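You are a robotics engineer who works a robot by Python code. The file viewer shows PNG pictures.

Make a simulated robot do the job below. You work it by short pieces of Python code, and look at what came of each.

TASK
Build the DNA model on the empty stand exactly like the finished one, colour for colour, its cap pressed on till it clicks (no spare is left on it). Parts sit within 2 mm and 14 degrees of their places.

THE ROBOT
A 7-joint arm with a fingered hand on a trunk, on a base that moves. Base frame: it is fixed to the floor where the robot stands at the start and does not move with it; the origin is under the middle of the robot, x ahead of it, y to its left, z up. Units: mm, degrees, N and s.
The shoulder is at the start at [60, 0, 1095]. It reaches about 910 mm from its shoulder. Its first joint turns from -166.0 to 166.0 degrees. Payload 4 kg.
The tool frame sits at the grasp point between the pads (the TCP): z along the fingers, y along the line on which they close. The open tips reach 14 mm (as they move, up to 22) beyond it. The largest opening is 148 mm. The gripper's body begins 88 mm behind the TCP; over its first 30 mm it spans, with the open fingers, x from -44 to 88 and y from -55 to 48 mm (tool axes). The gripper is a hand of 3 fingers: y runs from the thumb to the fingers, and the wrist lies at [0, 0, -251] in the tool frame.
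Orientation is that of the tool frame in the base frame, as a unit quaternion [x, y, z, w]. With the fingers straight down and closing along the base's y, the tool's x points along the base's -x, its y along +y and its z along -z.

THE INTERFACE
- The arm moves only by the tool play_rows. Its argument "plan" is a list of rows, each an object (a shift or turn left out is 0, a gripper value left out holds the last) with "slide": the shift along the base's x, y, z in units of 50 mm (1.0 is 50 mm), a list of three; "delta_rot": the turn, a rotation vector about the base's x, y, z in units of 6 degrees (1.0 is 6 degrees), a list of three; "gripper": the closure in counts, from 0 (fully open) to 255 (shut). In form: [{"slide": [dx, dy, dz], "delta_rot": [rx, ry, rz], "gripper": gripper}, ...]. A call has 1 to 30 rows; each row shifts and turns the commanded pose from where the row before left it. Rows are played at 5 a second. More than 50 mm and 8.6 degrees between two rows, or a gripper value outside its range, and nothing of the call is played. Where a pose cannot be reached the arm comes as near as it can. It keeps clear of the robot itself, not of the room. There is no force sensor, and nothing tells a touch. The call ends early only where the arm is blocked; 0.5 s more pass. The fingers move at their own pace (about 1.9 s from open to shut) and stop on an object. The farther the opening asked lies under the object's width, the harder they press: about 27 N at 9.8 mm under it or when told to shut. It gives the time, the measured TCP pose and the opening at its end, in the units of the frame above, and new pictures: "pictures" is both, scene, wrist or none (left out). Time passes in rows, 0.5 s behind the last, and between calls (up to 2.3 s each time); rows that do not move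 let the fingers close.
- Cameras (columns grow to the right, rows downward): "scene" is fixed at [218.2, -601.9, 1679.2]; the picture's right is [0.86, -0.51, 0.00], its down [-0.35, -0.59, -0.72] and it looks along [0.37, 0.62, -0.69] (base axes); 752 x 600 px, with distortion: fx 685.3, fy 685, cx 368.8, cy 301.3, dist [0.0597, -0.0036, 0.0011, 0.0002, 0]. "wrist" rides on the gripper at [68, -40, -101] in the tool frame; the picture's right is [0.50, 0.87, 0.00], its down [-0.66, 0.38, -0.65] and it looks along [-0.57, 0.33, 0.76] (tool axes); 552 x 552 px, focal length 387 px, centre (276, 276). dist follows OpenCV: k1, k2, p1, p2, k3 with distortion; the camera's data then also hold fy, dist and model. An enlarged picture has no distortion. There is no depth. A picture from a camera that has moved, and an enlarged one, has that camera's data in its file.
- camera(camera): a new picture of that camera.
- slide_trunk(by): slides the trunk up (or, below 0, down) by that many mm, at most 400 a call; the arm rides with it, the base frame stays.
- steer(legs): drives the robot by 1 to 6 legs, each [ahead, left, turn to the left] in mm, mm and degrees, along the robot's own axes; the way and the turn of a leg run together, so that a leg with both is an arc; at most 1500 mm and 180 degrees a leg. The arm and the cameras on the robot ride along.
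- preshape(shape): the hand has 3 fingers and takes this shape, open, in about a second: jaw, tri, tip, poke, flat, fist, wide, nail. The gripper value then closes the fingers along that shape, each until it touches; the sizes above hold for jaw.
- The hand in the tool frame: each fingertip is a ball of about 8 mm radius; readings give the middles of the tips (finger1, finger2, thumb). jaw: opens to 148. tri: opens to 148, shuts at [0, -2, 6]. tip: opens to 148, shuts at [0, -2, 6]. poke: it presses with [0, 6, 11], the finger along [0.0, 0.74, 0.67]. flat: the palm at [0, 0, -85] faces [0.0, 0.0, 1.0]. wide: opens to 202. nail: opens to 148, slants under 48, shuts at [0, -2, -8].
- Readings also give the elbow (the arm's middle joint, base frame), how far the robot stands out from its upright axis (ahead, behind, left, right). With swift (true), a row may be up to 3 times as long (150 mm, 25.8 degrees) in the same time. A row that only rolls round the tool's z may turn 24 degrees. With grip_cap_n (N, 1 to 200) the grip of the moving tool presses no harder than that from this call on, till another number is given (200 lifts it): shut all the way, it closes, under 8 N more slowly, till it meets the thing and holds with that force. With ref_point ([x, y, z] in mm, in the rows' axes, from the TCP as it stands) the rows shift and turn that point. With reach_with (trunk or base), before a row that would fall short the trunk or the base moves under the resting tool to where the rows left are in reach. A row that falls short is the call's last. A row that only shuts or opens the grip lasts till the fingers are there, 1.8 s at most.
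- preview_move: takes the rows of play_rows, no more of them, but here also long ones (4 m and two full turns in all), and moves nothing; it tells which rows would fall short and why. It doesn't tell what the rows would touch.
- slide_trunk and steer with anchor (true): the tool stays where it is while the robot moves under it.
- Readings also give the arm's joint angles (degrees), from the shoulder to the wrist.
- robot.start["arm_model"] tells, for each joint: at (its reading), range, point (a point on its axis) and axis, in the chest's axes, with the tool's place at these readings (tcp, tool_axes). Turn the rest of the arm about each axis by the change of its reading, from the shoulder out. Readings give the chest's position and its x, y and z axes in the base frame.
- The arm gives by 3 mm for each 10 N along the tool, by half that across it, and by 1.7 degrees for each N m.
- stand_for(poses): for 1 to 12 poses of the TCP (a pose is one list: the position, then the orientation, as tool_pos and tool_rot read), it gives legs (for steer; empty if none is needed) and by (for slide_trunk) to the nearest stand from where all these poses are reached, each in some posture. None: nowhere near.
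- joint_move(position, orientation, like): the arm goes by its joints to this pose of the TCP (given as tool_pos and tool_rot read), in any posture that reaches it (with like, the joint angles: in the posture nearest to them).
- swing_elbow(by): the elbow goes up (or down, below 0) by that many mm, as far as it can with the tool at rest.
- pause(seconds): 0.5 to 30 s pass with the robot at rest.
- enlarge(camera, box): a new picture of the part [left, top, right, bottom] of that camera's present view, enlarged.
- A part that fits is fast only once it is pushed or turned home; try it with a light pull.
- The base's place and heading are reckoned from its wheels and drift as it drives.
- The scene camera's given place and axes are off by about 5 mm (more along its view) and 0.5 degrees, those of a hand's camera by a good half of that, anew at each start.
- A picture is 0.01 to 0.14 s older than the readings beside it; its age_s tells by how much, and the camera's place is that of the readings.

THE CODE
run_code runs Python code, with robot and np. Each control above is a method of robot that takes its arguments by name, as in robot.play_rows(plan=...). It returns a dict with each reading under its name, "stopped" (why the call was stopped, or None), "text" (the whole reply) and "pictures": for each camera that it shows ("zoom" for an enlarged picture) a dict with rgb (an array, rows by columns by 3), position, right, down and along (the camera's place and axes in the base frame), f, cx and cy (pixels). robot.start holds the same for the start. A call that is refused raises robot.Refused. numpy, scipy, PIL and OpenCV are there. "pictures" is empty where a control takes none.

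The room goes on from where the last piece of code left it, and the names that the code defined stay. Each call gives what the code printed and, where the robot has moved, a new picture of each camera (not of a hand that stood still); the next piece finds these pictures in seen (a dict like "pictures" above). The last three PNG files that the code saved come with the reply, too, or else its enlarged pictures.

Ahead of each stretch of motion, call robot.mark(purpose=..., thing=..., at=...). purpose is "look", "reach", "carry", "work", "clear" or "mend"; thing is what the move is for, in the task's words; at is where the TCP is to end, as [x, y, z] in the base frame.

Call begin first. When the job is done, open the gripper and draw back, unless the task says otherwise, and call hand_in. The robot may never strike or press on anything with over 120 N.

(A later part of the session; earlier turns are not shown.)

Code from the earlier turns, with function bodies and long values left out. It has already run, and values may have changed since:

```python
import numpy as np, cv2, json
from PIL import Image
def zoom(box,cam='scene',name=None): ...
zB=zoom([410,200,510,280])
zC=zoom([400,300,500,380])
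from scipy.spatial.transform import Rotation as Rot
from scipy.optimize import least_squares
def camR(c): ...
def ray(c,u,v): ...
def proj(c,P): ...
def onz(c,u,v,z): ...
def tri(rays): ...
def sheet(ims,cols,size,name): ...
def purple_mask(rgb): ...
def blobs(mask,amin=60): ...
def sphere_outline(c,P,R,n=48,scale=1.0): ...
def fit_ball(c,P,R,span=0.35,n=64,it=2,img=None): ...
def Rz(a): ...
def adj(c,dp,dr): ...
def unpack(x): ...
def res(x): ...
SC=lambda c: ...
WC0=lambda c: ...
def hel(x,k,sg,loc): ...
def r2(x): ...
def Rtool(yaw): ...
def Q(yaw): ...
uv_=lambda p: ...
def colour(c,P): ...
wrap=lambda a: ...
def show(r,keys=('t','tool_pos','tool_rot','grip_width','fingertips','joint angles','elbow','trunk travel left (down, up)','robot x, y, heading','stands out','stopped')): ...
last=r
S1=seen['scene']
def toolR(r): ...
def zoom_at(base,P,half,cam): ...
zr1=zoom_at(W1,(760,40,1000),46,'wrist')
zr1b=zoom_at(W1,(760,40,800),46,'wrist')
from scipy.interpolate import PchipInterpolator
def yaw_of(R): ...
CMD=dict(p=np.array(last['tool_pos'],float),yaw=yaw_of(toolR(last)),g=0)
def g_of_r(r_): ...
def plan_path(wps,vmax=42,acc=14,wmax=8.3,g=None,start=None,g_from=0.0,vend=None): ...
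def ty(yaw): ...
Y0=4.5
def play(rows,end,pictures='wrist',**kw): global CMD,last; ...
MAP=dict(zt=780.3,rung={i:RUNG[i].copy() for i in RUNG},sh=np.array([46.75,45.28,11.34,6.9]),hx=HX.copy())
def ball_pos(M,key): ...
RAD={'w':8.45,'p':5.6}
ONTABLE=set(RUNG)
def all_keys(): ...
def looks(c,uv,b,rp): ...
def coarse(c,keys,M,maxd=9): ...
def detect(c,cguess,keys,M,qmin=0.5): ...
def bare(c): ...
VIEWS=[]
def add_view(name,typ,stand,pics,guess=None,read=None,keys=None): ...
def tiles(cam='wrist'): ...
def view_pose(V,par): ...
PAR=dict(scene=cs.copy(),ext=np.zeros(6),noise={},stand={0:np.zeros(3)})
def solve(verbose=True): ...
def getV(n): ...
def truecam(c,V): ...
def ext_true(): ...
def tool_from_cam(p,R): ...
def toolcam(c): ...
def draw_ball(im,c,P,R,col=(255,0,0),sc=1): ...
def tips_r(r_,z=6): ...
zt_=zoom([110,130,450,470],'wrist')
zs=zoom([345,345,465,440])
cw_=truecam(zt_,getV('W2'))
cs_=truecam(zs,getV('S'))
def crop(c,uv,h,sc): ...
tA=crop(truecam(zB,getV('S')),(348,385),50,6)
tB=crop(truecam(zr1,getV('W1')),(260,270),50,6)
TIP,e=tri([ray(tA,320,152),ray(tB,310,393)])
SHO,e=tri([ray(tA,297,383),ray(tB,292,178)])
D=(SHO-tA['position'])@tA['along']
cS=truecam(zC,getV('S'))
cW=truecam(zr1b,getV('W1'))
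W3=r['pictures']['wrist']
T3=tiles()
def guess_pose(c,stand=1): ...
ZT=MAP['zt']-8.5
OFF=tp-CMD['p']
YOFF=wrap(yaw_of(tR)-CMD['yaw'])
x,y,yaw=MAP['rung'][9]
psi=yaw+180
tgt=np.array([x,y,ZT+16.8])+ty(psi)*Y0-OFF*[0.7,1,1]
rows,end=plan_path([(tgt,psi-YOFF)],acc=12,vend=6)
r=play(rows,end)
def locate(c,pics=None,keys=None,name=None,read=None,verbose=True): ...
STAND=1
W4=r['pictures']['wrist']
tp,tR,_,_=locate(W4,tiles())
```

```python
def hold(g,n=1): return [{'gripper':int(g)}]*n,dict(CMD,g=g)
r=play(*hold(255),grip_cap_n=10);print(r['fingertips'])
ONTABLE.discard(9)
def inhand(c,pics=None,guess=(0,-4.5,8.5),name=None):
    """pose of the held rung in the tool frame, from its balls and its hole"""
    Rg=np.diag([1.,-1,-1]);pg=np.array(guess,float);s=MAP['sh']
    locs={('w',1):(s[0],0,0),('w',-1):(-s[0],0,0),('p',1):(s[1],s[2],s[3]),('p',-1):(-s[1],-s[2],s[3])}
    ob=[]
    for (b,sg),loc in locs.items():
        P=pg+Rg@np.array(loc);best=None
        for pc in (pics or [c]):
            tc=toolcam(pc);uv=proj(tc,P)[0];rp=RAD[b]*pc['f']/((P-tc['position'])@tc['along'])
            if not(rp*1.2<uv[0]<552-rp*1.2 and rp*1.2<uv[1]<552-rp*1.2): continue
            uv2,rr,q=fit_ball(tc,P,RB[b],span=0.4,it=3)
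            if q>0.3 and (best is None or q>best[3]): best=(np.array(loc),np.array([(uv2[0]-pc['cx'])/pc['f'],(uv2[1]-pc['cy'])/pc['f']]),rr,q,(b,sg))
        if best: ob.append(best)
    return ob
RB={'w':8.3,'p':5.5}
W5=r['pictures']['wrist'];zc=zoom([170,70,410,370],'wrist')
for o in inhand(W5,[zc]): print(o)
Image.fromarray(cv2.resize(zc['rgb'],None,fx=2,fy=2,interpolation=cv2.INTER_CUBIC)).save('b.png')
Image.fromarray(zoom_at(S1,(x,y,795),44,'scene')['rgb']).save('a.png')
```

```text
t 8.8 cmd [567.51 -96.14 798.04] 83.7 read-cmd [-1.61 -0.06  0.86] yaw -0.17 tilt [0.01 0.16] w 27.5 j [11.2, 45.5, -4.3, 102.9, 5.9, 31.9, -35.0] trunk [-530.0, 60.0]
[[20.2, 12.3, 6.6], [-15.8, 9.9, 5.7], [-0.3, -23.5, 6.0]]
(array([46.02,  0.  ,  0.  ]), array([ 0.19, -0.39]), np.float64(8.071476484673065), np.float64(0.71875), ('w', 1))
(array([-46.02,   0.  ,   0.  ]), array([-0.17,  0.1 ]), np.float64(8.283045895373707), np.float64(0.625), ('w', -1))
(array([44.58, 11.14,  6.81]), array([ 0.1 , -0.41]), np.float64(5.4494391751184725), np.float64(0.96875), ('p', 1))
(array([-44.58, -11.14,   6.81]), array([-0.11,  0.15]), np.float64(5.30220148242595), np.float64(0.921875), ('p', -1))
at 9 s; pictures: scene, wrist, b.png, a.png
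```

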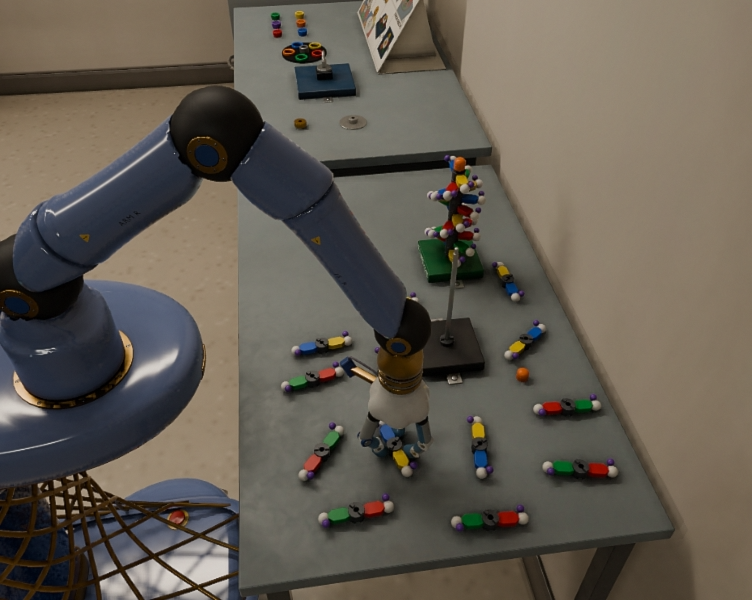

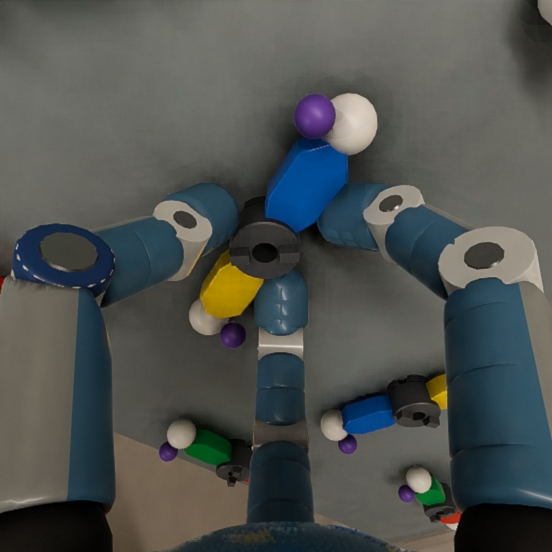

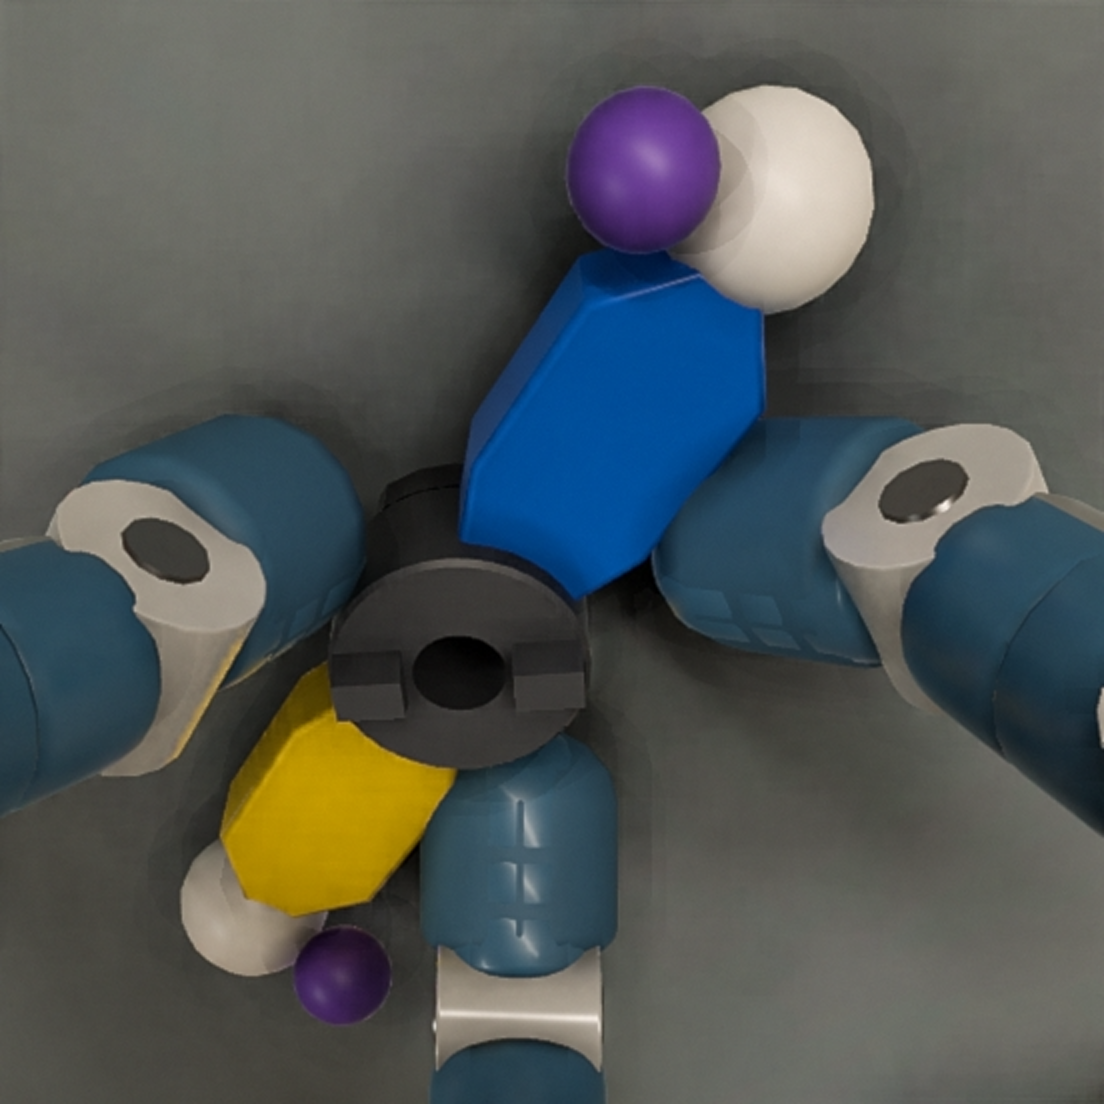

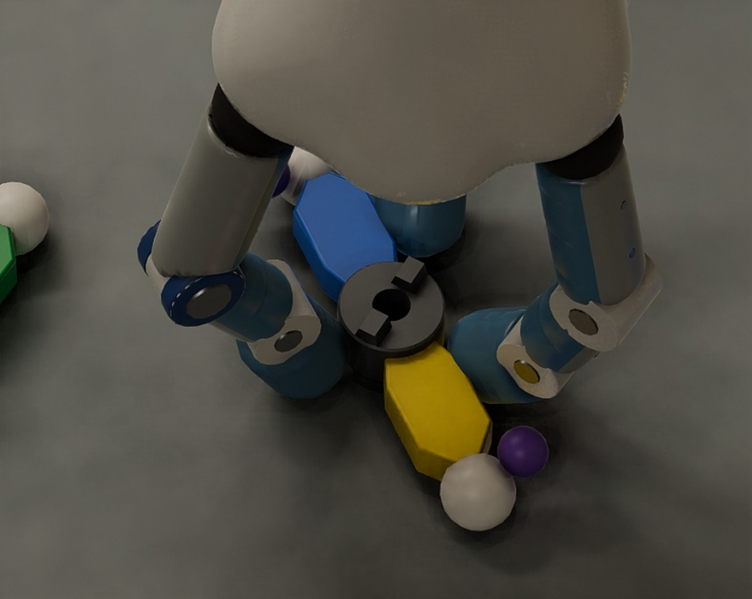

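```python
RG=np.diag([1.,-1,-1])
def fit_held(ob,prior_z=8.7):
    ep,eR=ext_true();L=np.array([o[0] for o in ob]);xy=np.array([o[1] for o in ob])
    def pose(x): return x[:3],Rot.from_rotvec(np.radians(x[3:])).as_matrix()@RG
    def f(x):
        p,R=pose(x);q=(p+L@R.T-ep)@eR.T
        return np.r_[((q[:,:2]/q[:,2:]-xy)*q[:,2:]/0.05).ravel(),(x[2]-prior_z)/2,x[3:5]/5]
    s=least_squares(f,[0,-4.5,prior_z,0,0,0]);sd=np.sqrt(np.diag(np.linalg.pinv(s.jac.T@s.jac)))
    print('held',s.x,'+-',sd,'res',np.round(f(s.x)[:-3]*0.05,2));return pose(s.x)
def held(c,pics,guess=(0,-4.5,8.5),Rg=RG):
    s=MAP['sh'];locs={('w',1):(s[0],0,0),('w',-1):(-s[0],0,0),('p',1):(s[1],s[2],s[3]),('p',-1):(-s[1],-s[2],s[3])}
    pg=np.array(guess,float);tc=toolcam(c)
    bl=[b for b in blobs(purple_mask(c['rgb']),100)];pp=[]
    for sg in (1,-1):
        P=pg+Rg@np.array(locs['p',sg]);uv=proj(tc,P)[0]
        if bl:
            b=min(bl,key=lambda b:np.hypot(b[0]-uv[0],b[1]-uv[1]))
            if np.hypot(b[0]-uv[0],b[1]-uv[1])<45: pp.append(onz(tc,b[0],b[1],P[2]))
    if len(pp)==2:
        d=pp[0]-pp[1];a=np.degrees(np.arctan2(d[1],d[0])+np.arctan2(s[2],s[1]));Rg=Rz(a)@RG;pg[:2]=(pp[0]+pp[1])[:2]/2
    ob=[]
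    for (b,sg),loc in locs.items():
        P=pg+Rg@np.array(loc);best=None
        for pc in pics:
            tc=toolcam(pc);uv=proj(tc,P)[0];rp=RB[b]*pc['f']/((P-tc['position'])@tc['along'])
            if not(rp*1.1<uv[0]<552-rp*1.1 and rp*1.1<uv[1]<552-rp*1.1): continue
            uv2,rr,q=fit_ball(tc,P,RB[b],span=0.25,it=3,n=96)
            if q>0.3 and abs(rr/RB[b]-1)<0.08 and (best is None or q>best[3]): best=(np.array(loc),np.array([(uv2[0]-pc['cx'])/pc['f'],(uv2[1]-pc['cy'])/pc['f']]),rr,q,(b,sg))
        if best: ob.append(best)
    print([(o[4],round(o[2],2),round(o[3],2)) for o in ob])
    return fit_held(ob)
def circle3(p,R,rad,z,n=60):
    t=np.linspace(0,2*np.pi,n);return p+np.c_[rad*np.cos(t),rad*np.sin(t),np.full(n,z)]@R.T
def draw_line(im,c,P,col=(255,0,0),sc=1,closed=False):
    uv=proj(c,P)*sc+(sc-1)/2;cv2.polylines(im,[np.round(uv*8).astype(np.int32)],closed,col,1,cv2.LINE_AA,3)
def big(c,sc=2): return cv2.resize(c['rgb'],None,fx=sc,fy=sc,interpolation=cv2.INTER_CUBIC).copy()
hp,hR=held(W5,[zc])
im=big(zc)
for rad,z in ((4.3,8.5),(11.75,8.5),(11.75,-8.5)): draw_line(im,toolcam(zc),circle3(hp,hR,rad,z),sc=2)
Image.fromarray(im).save('b.png')
```

```text
[(('w', 1), np.float64(8.1), np.float64(0.73)), (('w', -1), np.float64(8.35), np.float64(0.67)), (('p', 1), np.float64(5.46), np.float64(0.93)), (('p', -1), np.float64(5.29), np.float64(0.94))]
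held [-0.33 -5.14  8.83 -0.72  0.21  1.62] +- [0.14 0.11 0.32 0.31 0.24 0.07] res [ 0.05  0.09 -0.07  0.05 -0.05 -0.08  0.07 -0.06]
at 9 s; pictures: b.png
```

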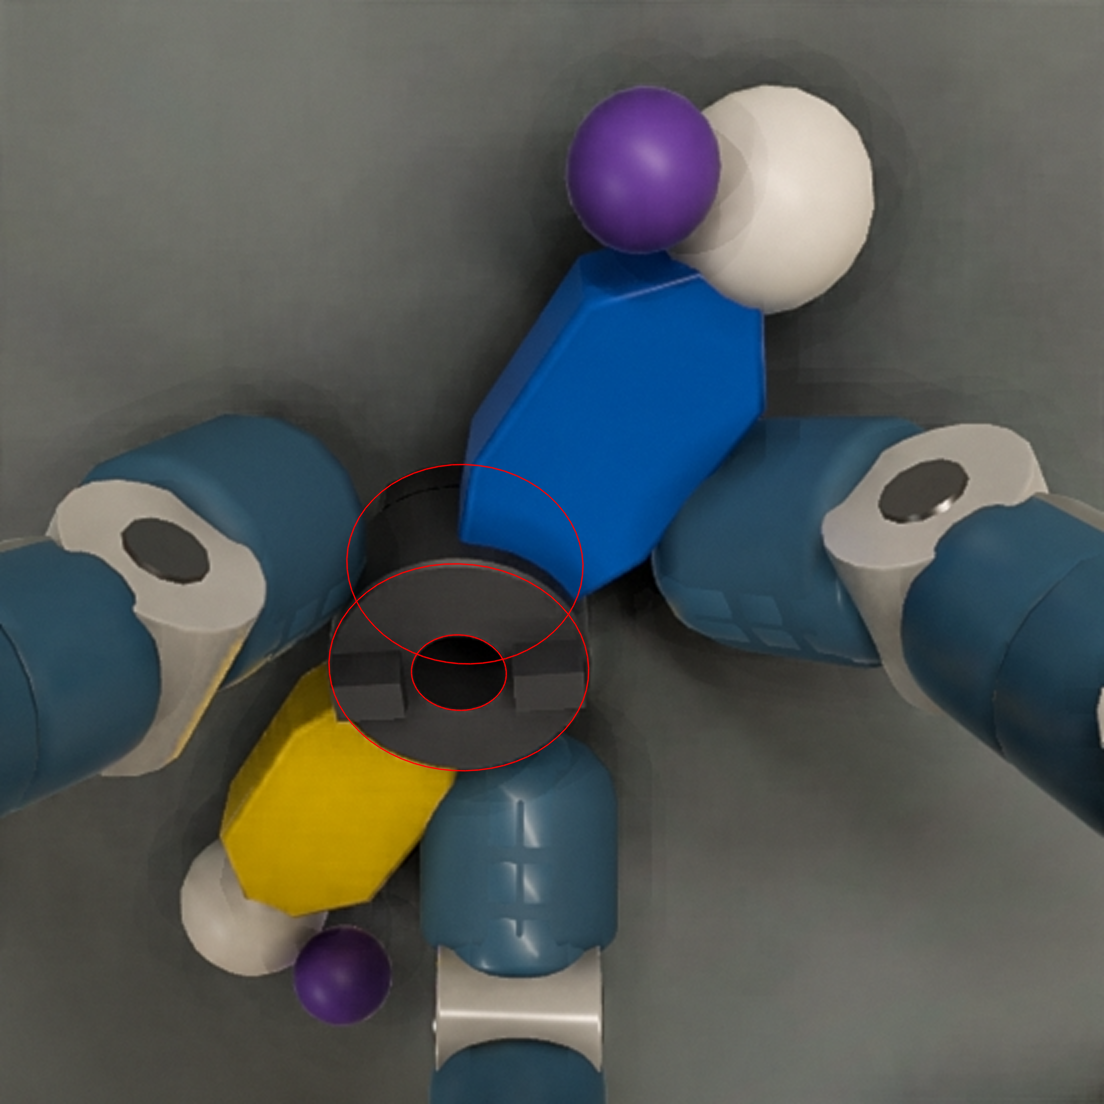

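```python
def nxy(c,u,v): return np.array([(u-c['cx'])/c['f'],(v-c['cy'])/c['f']])
def vray(name,xy):
    p,R=view_pose(getV(name),PAR);d=R.T@np.r_[xy,1];return p,d/np.linalg.norm(d)
TIPOBS=[('S',nxy(tA,320,152)),('W1',nxy(tB,310,393))]
TIP,e=tri([vray(*o) for o in TIPOBS]);print(TIP,e)
YAW0=-112.75
def place_pose(k,hp,hR,hub_z,near):
    a=-np.degrees(np.arctan2(hR[1,0],hR[0,0]))       # rung heading minus hand heading
    psi=YAW0+36*k-a;psi=near+((psi-near+90)%180-90)
    return np.array([TIP[0],TIP[1],hub_z])-Rtool(psi)@hp,psi
pp,psi=place_pose(0,hp,hR,TIP[2]+8.5+32,67);print(pp,psi)
p0=CMD['p'];y0=CMD['yaw']
def carry_wps(p0,y0,pp,psi):
    d=pp-p0;L=np.linalg.norm(d[:2]);u=d[:2]/L
    a=np.r_[p0[:2],p0[2]+45]
    b=np.r_[p0[:2]+u*max(0,min(L*0.45,L-125)),pp[2]-45]
    c=np.r_[pp[:2]-u*60,pp[2]+8]
    return [(a,y0+0.04*(psi-y0)),(b,y0+0.6*(psi-y0)),(c,y0+0.9*(psi-y0)),(pp,psi)]
robot.mark(purpose='carry',thing='rung 1 (yellow-blue)',at=[float(pp[0]),float(pp[1]),950.0])
rows,end=plan_path(carry_wps(p0,y0,pp+[0,0,0.7],psi),acc=12,vend=9);print(len(rows))
r=play(rows,end)
W6=r['pictures']['wrist'];zc=zoom([170,70,410,370],'wrist');hp,hR=held(W6,[zc],hp,hR)
tp,tR,cp,cR=locate(W6,tiles())
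print('hub in world',tp+tR@hp,'tip',TIP)
c=dict(zc);c.update(position=cp,right=cR[0],down=cR[1],along=cR[2]);im=big(zc)
draw_line(im,c,circle3(TIP,np.eye(3),1.2,0),sc=2);draw_line(im,c,circle3(TIP,np.eye(3),3.95,-10.5),sc=2)
Image.fromarray(im).save('b.png')
zs=zoom_at(S1,TIP+[0,0,25],44,'scene');Image.fromarray(zs['rgb']).save('a.png')
```

```text
[ 748.75   31.88 1012.01] [np.float64(0.023943244850720084), np.float64(0.02394324485105974)]
[ 753.66   30.33 1061.34] 68.87303679912509
13
t 11.9 cmd [ 753.66   30.33 1062.04] 68.9 read-cmd [ 0.64  1.47 -0.54] yaw 0.1 tilt [ 0.06 -0.09] w 25.5 j [-10.2, 42.8, -6.2, 54.7, 4.2, 82.5, 4.0] trunk [-530.0, 60.0]
[(('w', 1), np.float64(8.27), np.float64(0.67)), (('w', -1), np.float64(8.37), np.float64(0.61)), (('p', 1), np.float64(5.51), np.float64(0.91)), (('p', -1), np.float64(5.49), np.float64(1.0))]
held [ 0.24 -4.26  8.22 -3.84 -1.97 -1.57] +- [0.14 0.11 0.32 0.34 0.26 0.06] res [ 0.01 -0.01  0.01  0.03 -0.01  0.   -0.02 -0.02]
11 balls rms 0.13 true [ 754.38   32.58 1061.13] true-cmd [ 0.71  2.25 -0.9 ] yaw 68.91 tilt [ 0.06 -0.05]
hub in world [ 750.5    34.33 1052.91] tip [ 748.75   31.88 1012.01]
at 12 s; pictures: scene, wrist, b.png, a.png
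```

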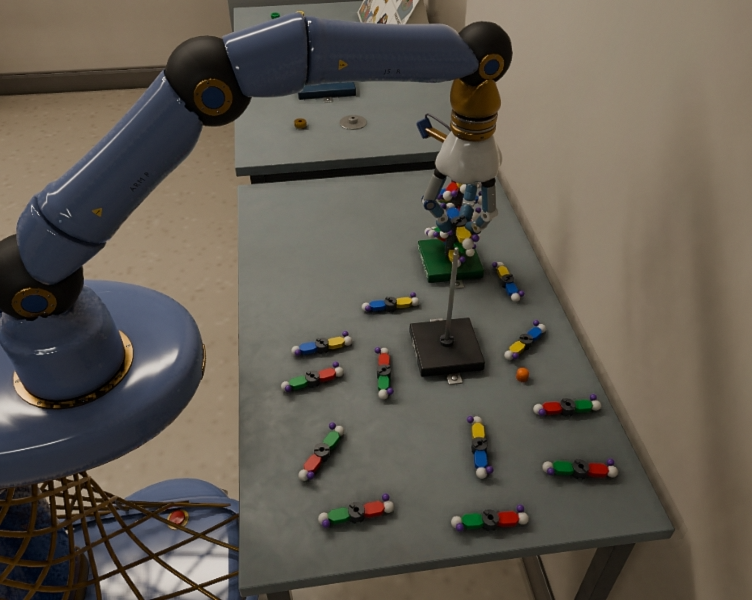

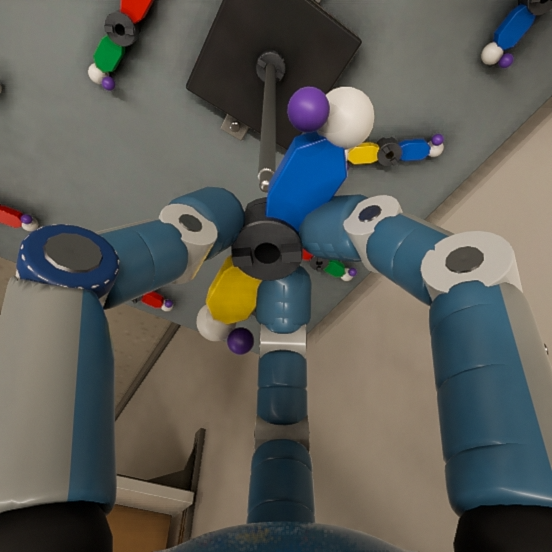

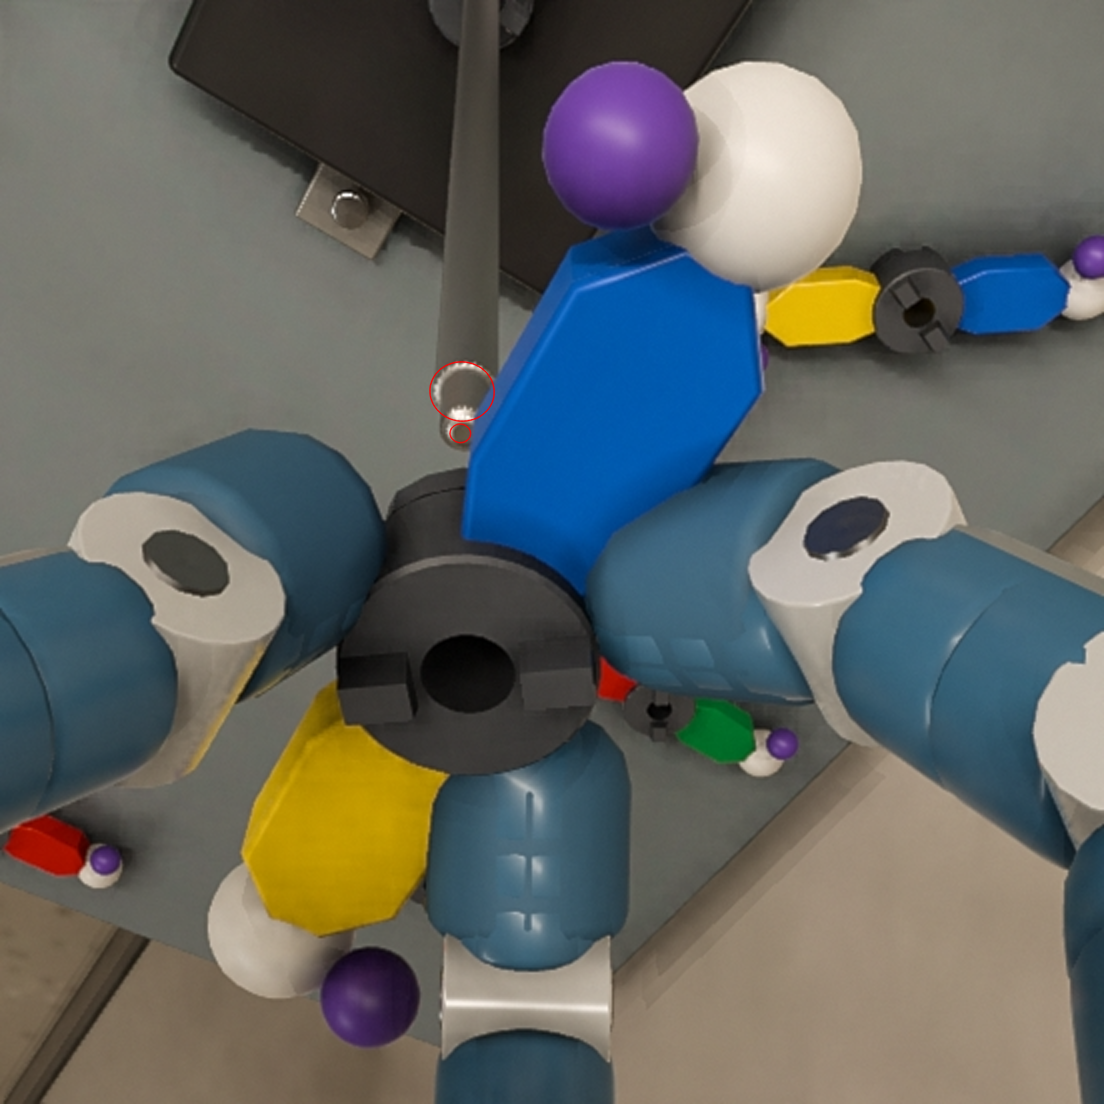

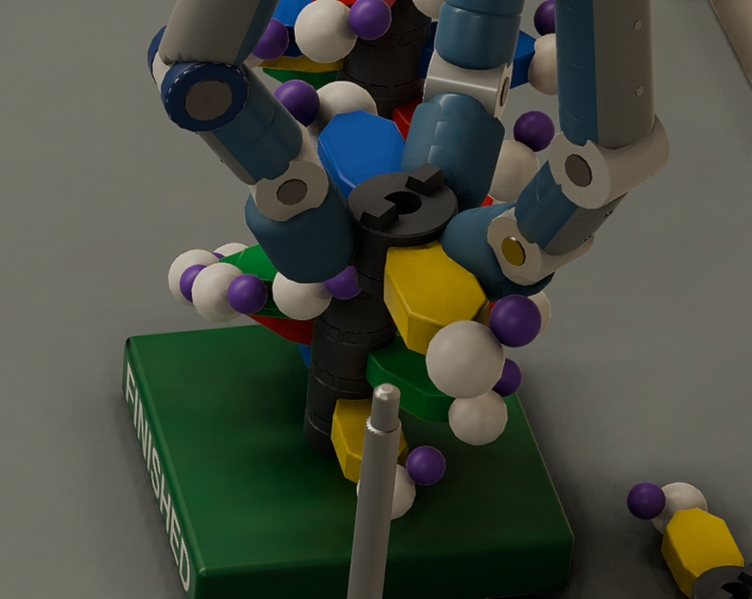

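```python
print(last['fingertips'])
r=robot.camera(camera='wrist');print(r['text']);W7=r['pictures']['wrist'];zc=zoom([170,70,410,370],'wrist');hp,hR=held(W7,[zc],hp,hR)
im=big(zc);tc=toolcam(zc)
for rad,z in ((4.3,8.5),(11.75,8.5),(11.75,-8.5)): draw_line(im,tc,circle3(hp,hR,rad,z),sc=2)
for t in last['fingertips']: draw_ball(im,tc,t,8,(0,255,0),2);print(hR.T@(np.array(t)-hp))
Image.fromarray(im).save('b.png')
```

```text
[[13.9, 8.4, 4.4], [-10.8, 9.5, 4.2], [0.0, -22.2, 5.8]]
taken
[(('w', 1), np.float64(8.27), np.float64(0.61)), (('w', -1), np.float64(8.27), np.float64(0.66)), (('p', 1), np.float64(5.47), np.float64(0.91)), (('p', -1), np.float64(5.45), np.float64(1.0))]
held [ 0.08 -4.17  8.53 -3.92 -2.18 -1.53] +- [0.14 0.11 0.33 0.34 0.26 0.06] res [ 0.01 -0.02  0.03  0.04 -0.01  0.01 -0.03 -0.04]
[ 13.33 -13.2    3.77]
[-11.38 -13.63   2.97]
[ 0.27 17.8   3.96]
at 12 s; pictures: b.png
```

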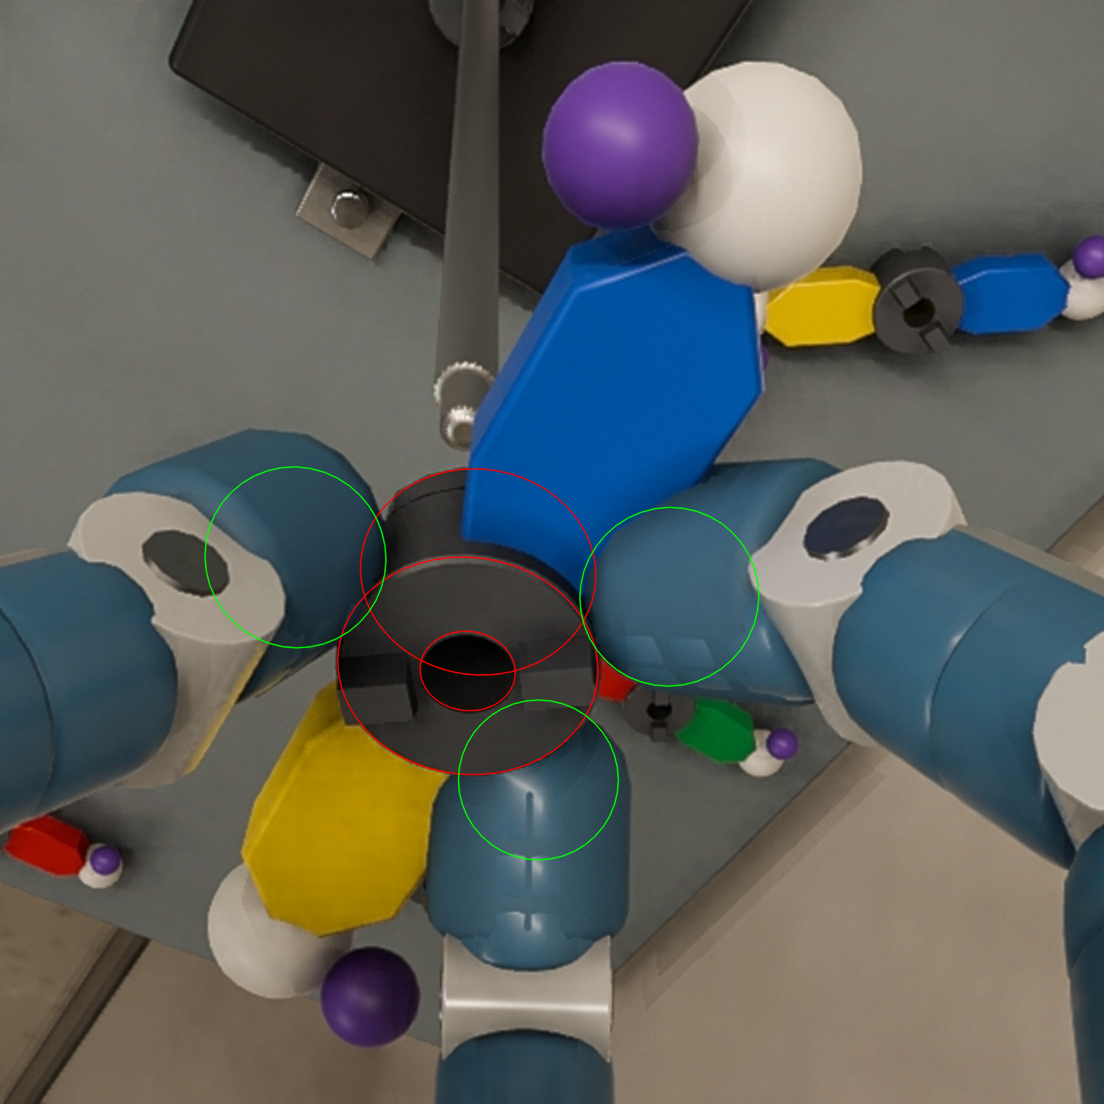

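```python
CMD['tilt']=np.zeros(2)
def Rfull(yaw,tilt): return Rot.from_rotvec(np.radians(np.r_[tilt,0])).as_matrix()@Rtool(yaw)
def split(R,near):
    z=R[:,2];ax=np.cross([0,0,-1.],z);n=np.linalg.norm(ax);t=ax/n*np.degrees(np.arcsin(n)) if n>1e-9 else np.zeros(3)
    y=yaw_of(Rot.from_rotvec(-np.radians(t)).as_matrix()@R);return near+wrap(y-near),t[:2]
def plan_path(wps,vmax=42,acc=14,wmax=8.0,g=None,start=None,g_from=0.0,vend=None):
    """wps: [(xyz,yaw[,tilt])...] -> rows along a rounded path with a smooth start and stop"""
    st=start or CMD
    P=np.array([np.r_[st['p'],st['yaw'],st['tilt']]]+[np.r_[w[0],w[1],w[2] if len(w)>2 else np.zeros(2)] for w in wps],float)
    ln=lambda D:np.maximum(np.linalg.norm(np.diff(D[:,:3],axis=0),axis=1),np.linalg.norm(np.diff(D[:,3:],axis=0),axis=1)*vmax/wmax)
    seg=ln(P);P=P[np.r_[True,seg>1e-6]];seg=seg[seg>1e-6]
    if len(P)<2: return [],st
    s=np.r_[0,np.cumsum(seg)];D=PchipInterpolator(s,P)(np.linspace(0,s[-1],2000));S=np.r_[0,np.cumsum(ln(D))]
    n=1
    while True:
        k=np.arange(n);v=np.minimum(np.minimum(acc*(k+1),(vend or acc)*(n-k)),vmax)
        if v.sum()>=S[-1]-1e-6: break
        n+=1
    c=np.r_[0,np.cumsum(v)]*S[-1]/v.sum()
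    X=np.stack([np.interp(c,S,D[:,j]) for j in range(6)],1);rows=[]
    for k in range(n):
        dr=Rot.from_matrix(Rfull(X[k+1,3],X[k+1,4:])@Rfull(X[k,3],X[k,4:]).T).as_rotvec()
        row={'slide':[float(a) for a in (X[k+1,:3]-X[k,:3])/50],'delta_rot':[float(a) for a in np.degrees(dr)/6]}
        if g is not None and k>=g_from*n: row['gripper']=int(round(g))
        rows.append(row)
    return rows,dict(p=X[-1,:3],yaw=X[-1,3],tilt=X[-1,4:],g=st['g'] if g is None else g)
def want(k,hp,hR,hub_z,near):
    """true hand pose that puts the held rung level on the rod's axis, at the heading of step k"""
    best=None
    for a in (0,180):
        Rt=Rz(YAW0+36*k+a)@hR.T;y,t=split(Rt,near)
        if best is None or abs(y-near)<abs(best[1]-near): best=(np.array([TIP[0],TIP[1],hub_z])-Rt@hp,y,t)
    return best
def to_cmd(w,tp,tR,gain=1.0):
    y,t=split(tR,CMD['yaw'])
    return w[0]-gain*(tp-CMD['p']),w[1]-gain*(y-CMD['yaw']),w[2]-gain*(t-CMD['tilt'])
def report(k,tp,tR,hp,hR):
    H=tp+tR@hp;Rw=tR@hR;b=H-8.5*Rw[:,2]
    print('hub bottom - tip',b-TIP,'rung tilt',np.degrees(Rw[:2,2]),'yaw err',round((yaw_of(Rw)-YAW0-36*k+90)%180-90,2))
report(0,tp,tR,hp,hR)
w=want(0,hp,hR,TIP[2]+8.5+4,CMD['yaw']);print(w)
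rows,end=plan_path([to_cmd(w,tp,tR,0.8)],acc=10,vend=6);r=play(rows,end)
def look(r,k,save=True):
    global hp,hR,tp,tR,cp,cR,zc
    c=r['pictures']['wrist'];zc=zoom([170,70,410,370],'wrist');hp,hR=held(c,[zc],hp,hR)
    tp,tR,cp,cR=locate(c,tiles());report(k,tp,tR,hp,hR)
    if save:
        zs=zoom_at(S1,tp+tR@hp,44,'scene');cs_=truecam(zs,getV('S'));im=zs['rgb'].copy()
        draw_line(im,cs_,circle3(tp+tR@hp,tR@hR,4.3,8.5))
        Image.fromarray(np.hstack([im,cv2.resize(zc['rgb'],(im.shape[0],im.shape[0]))])).save('a.png')
look(r,0)
```

```text
hub bottom - tip [ 2.21  1.75 32.12] rung tilt [-2.98  3.45] yaw err 3.11
(array([ 752.92,   29.58, 1032.72]), np.float64(65.72325828393468), array([3.56, 2.72]))
t 13.0 cmd [ 752.35   27.78 1033.44] 65.7 read-cmd [-0.05  1.02 -0.64] yaw -0.04 tilt [-2.87  3.6 ] w 25.5 j [-8.2, 47.1, -5.6, 52.0, 6.7, 84.9, 5.5] trunk [-530.0, 60.0]
[(('w', 1), np.float64(8.18), np.float64(0.65)), (('w', -1), np.float64(8.29), np.float64(0.61)), (('p', 1), np.float64(5.48), np.float64(0.91)), (('p', -1), np.float64(5.46), np.float64(0.92))]
held [ 0.44 -4.28  7.89 -3.61 -1.76 -1.68] +- [0.14 0.11 0.32 0.34 0.25 0.06] res [ 0.   -0.    0.01  0.01  0.    0.   -0.01 -0.01]
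15 balls rms 0.14 true [ 752.72   29.06 1032.85] true-cmd [ 0.37  1.29 -0.59] yaw 65.65 tilt [-2.81  3.62]
hub bottom - tip [-0.16 -0.08  4.8 ] rung tilt [ 0.2  -0.58] yaw err 0.14
at 13 s; pictures: scene, wrist, a.png
```

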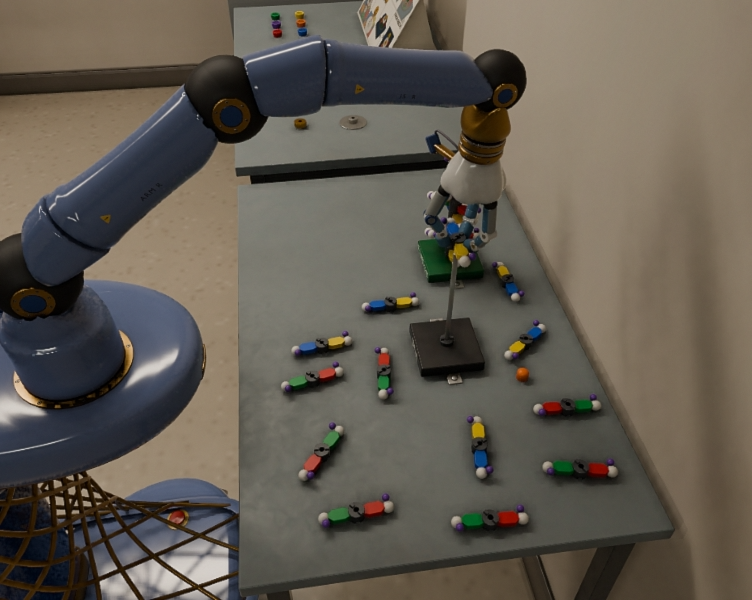

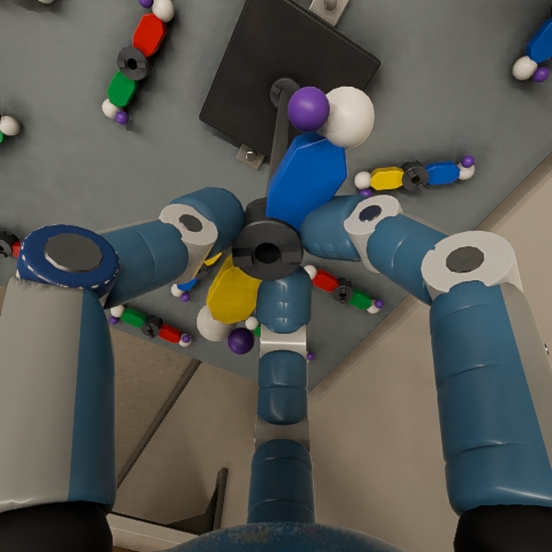

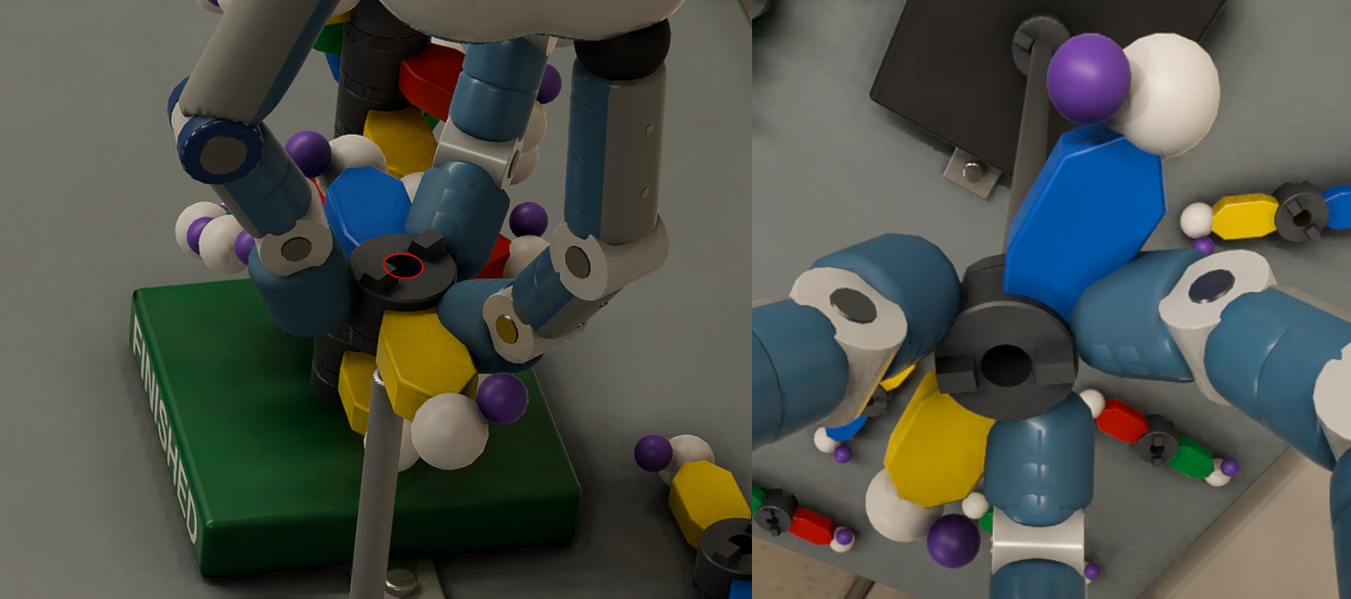

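```python
rows,end=plan_path([(CMD['p']+[0.1,0.05,-21],CMD['yaw'],CMD['tilt'])],vmax=5,acc=5,vend=4);r=play(rows,end);look(r,0);print(r['fingertips'])
```

```text
t 14.5 cmd [ 752.45   27.83 1012.44] 65.7 read-cmd [-0.15 -0.73 -0.24] yaw 0.05 tilt [-2.68  3.72] w 25.8 j [-8.2, 47.5, -5.5, 54.9, 6.7, 81.5, 5.2] trunk [-530.0, 60.0]
[(('w', 1), np.float64(8.33), np.float64(0.7)), (('w', -1), np.float64(8.22), np.float64(0.59)), (('p', 1), np.float64(5.56), np.float64(0.88)), (('p', -1), np.float64(5.44), np.float64(0.95))]
held [ 0.77 -4.33  7.12 -5.65  0.28 -2.  ] +- [0.14 0.11 0.33 0.33 0.24 0.06] res [-0.   -0.02  0.02  0.02  0.    0.01 -0.02 -0.02]
11 balls rms 0.09 true [ 752.28   28.9  1012.98] true-cmd [-0.17  1.08  0.54] yaw 65.7 tilt [-2.73  3.6 ]
hub bottom - tip [ -0.05   0.18 -14.29] rung tilt [-2.57 -1.63] yaw err 0.45
[[13.9, 8.4, 4.4], [-10.8, 9.5, 4.2], [0.0, -22.2, 5.8]]
at 14 s; pictures: scene, wrist, a.png
```

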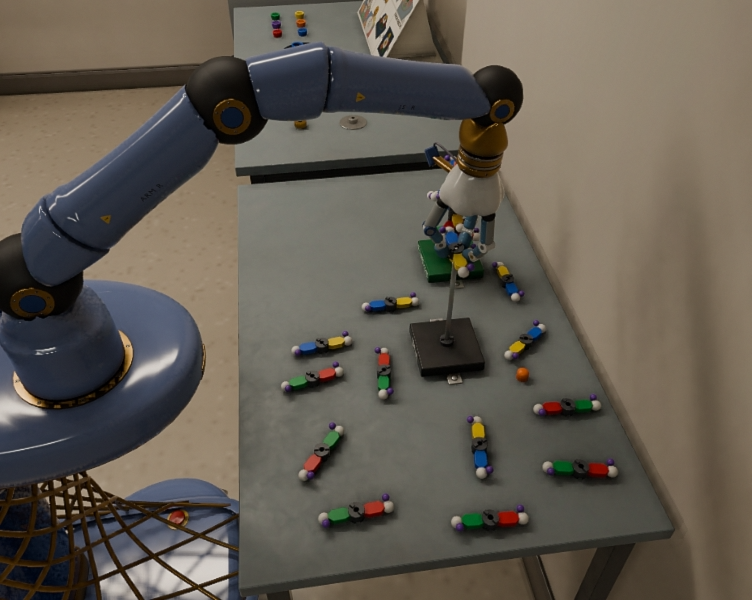

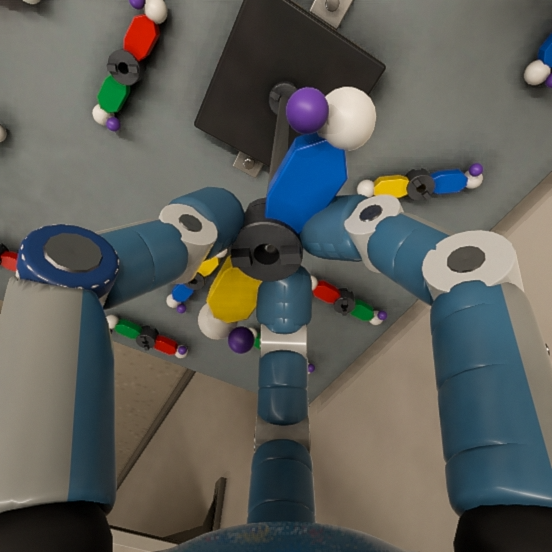

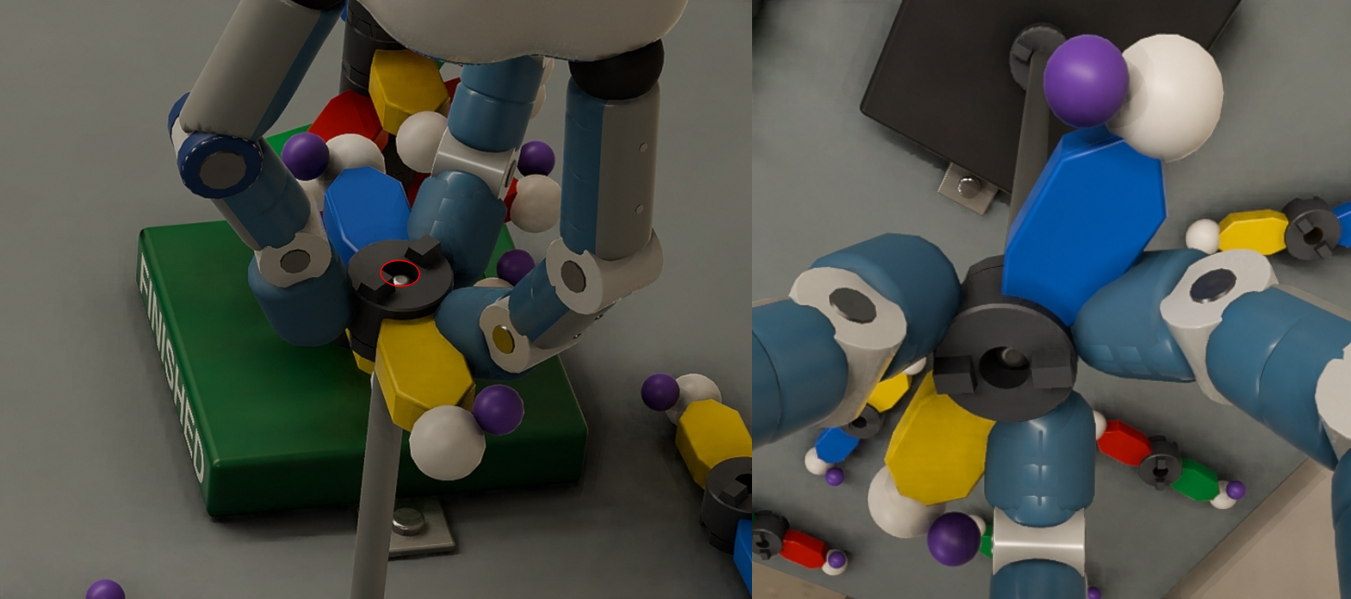

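```python
H=tp+tR@hp
zs=zoom_at(S1,H,44,'scene');cs_=truecam(zs,getV('S'));a_=crop(cs_,proj(cs_,H)[0],90,4)
zw=zoom([222,200,314,292],'wrist');cw_=dict(zw);cw_.update(position=cp,right=cR[0],down=cR[1],along=cR[2]);b_=crop(cw_,(276,276),180,2)
ims=[]
for c in (a_,b_):
    im=c['rgb'].astype(float);im=(255*(im/255)**0.6).astype(np.uint8).copy()
    draw_line(im,c,circle3(H,tR@hR,4.3,8.5));draw_line(im,c,circle3(TIP,np.eye(3),1.2,0),(0,255,0));ims.append(im)
Image.fromarray(np.hstack(ims)).save('a.png')
```

```text
at 14 s; pictures: a.png
```

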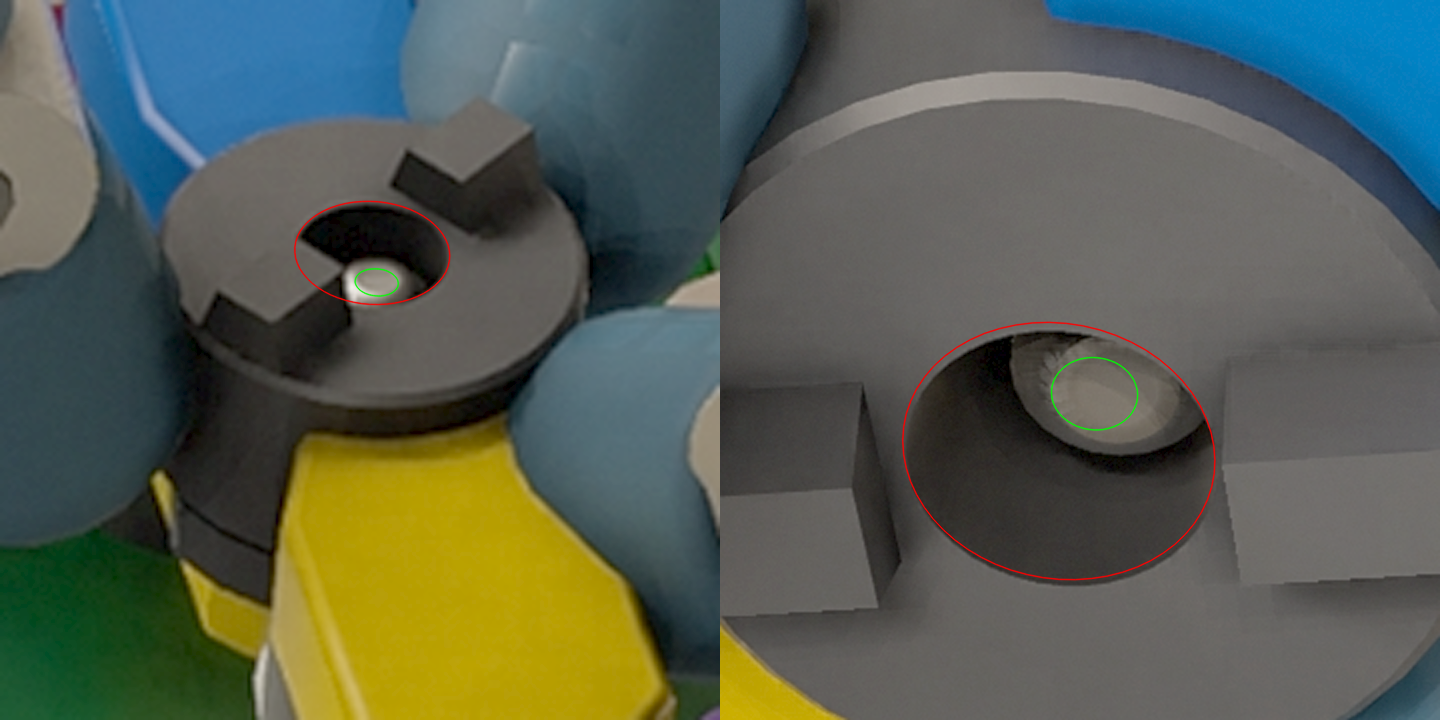

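```python
rows,end=plan_path([(CMD['p']+[0.6,0.2,-0.5],CMD['yaw'],CMD['tilt']),(CMD['p']+[0.6,0.2,-5],CMD['yaw'],CMD['tilt'])],vmax=2.5,acc=1,vend=2.5);print(len(rows));r=play(rows,end);look(r,0);print(r['fingertips'])
```

```text
3
t 15.5 cmd [ 753.05   28.03 1007.44] 65.7 read-cmd [-0.05 -1.43 -1.04] yaw 0.05 tilt [-2.68  3.72] w 25.8 j [-8.2, 47.9, -5.4, 55.2, 6.7, 80.9, 5.2] trunk [-530.0, 60.0]
[(('w', 1), np.float64(8.26), np.float64(0.65)), (('w', -1), np.float64(8.25), np.float64(0.61)), (('p', 1), np.float64(5.51), np.float64(0.92)), (('p', -1), np.float64(5.36), np.float64(0.97))]
held [ 0.8  -4.7   7.78 -5.07  0.11 -1.23] +- [0.14 0.11 0.33 0.33 0.25 0.06] res [ 0.01  0.02 -0.01  0.01 -0.01 -0.02  0.01 -0.02]
10 balls rms 0.1 true [ 753.61   28.63 1006.71] true-cmd [ 0.56  0.6  -0.74] yaw 65.69 tilt [-2.77  3.61]
hub bottom - tip [  0.82   0.13 -21.19] rung tilt [-1.92 -1.68] yaw err -0.34
[[14.4, 7.9, 4.8], [-10.9, 8.1, 4.2], [0.0, -22.2, 5.8]]
at 16 s; pictures: scene, wrist, a.png
```

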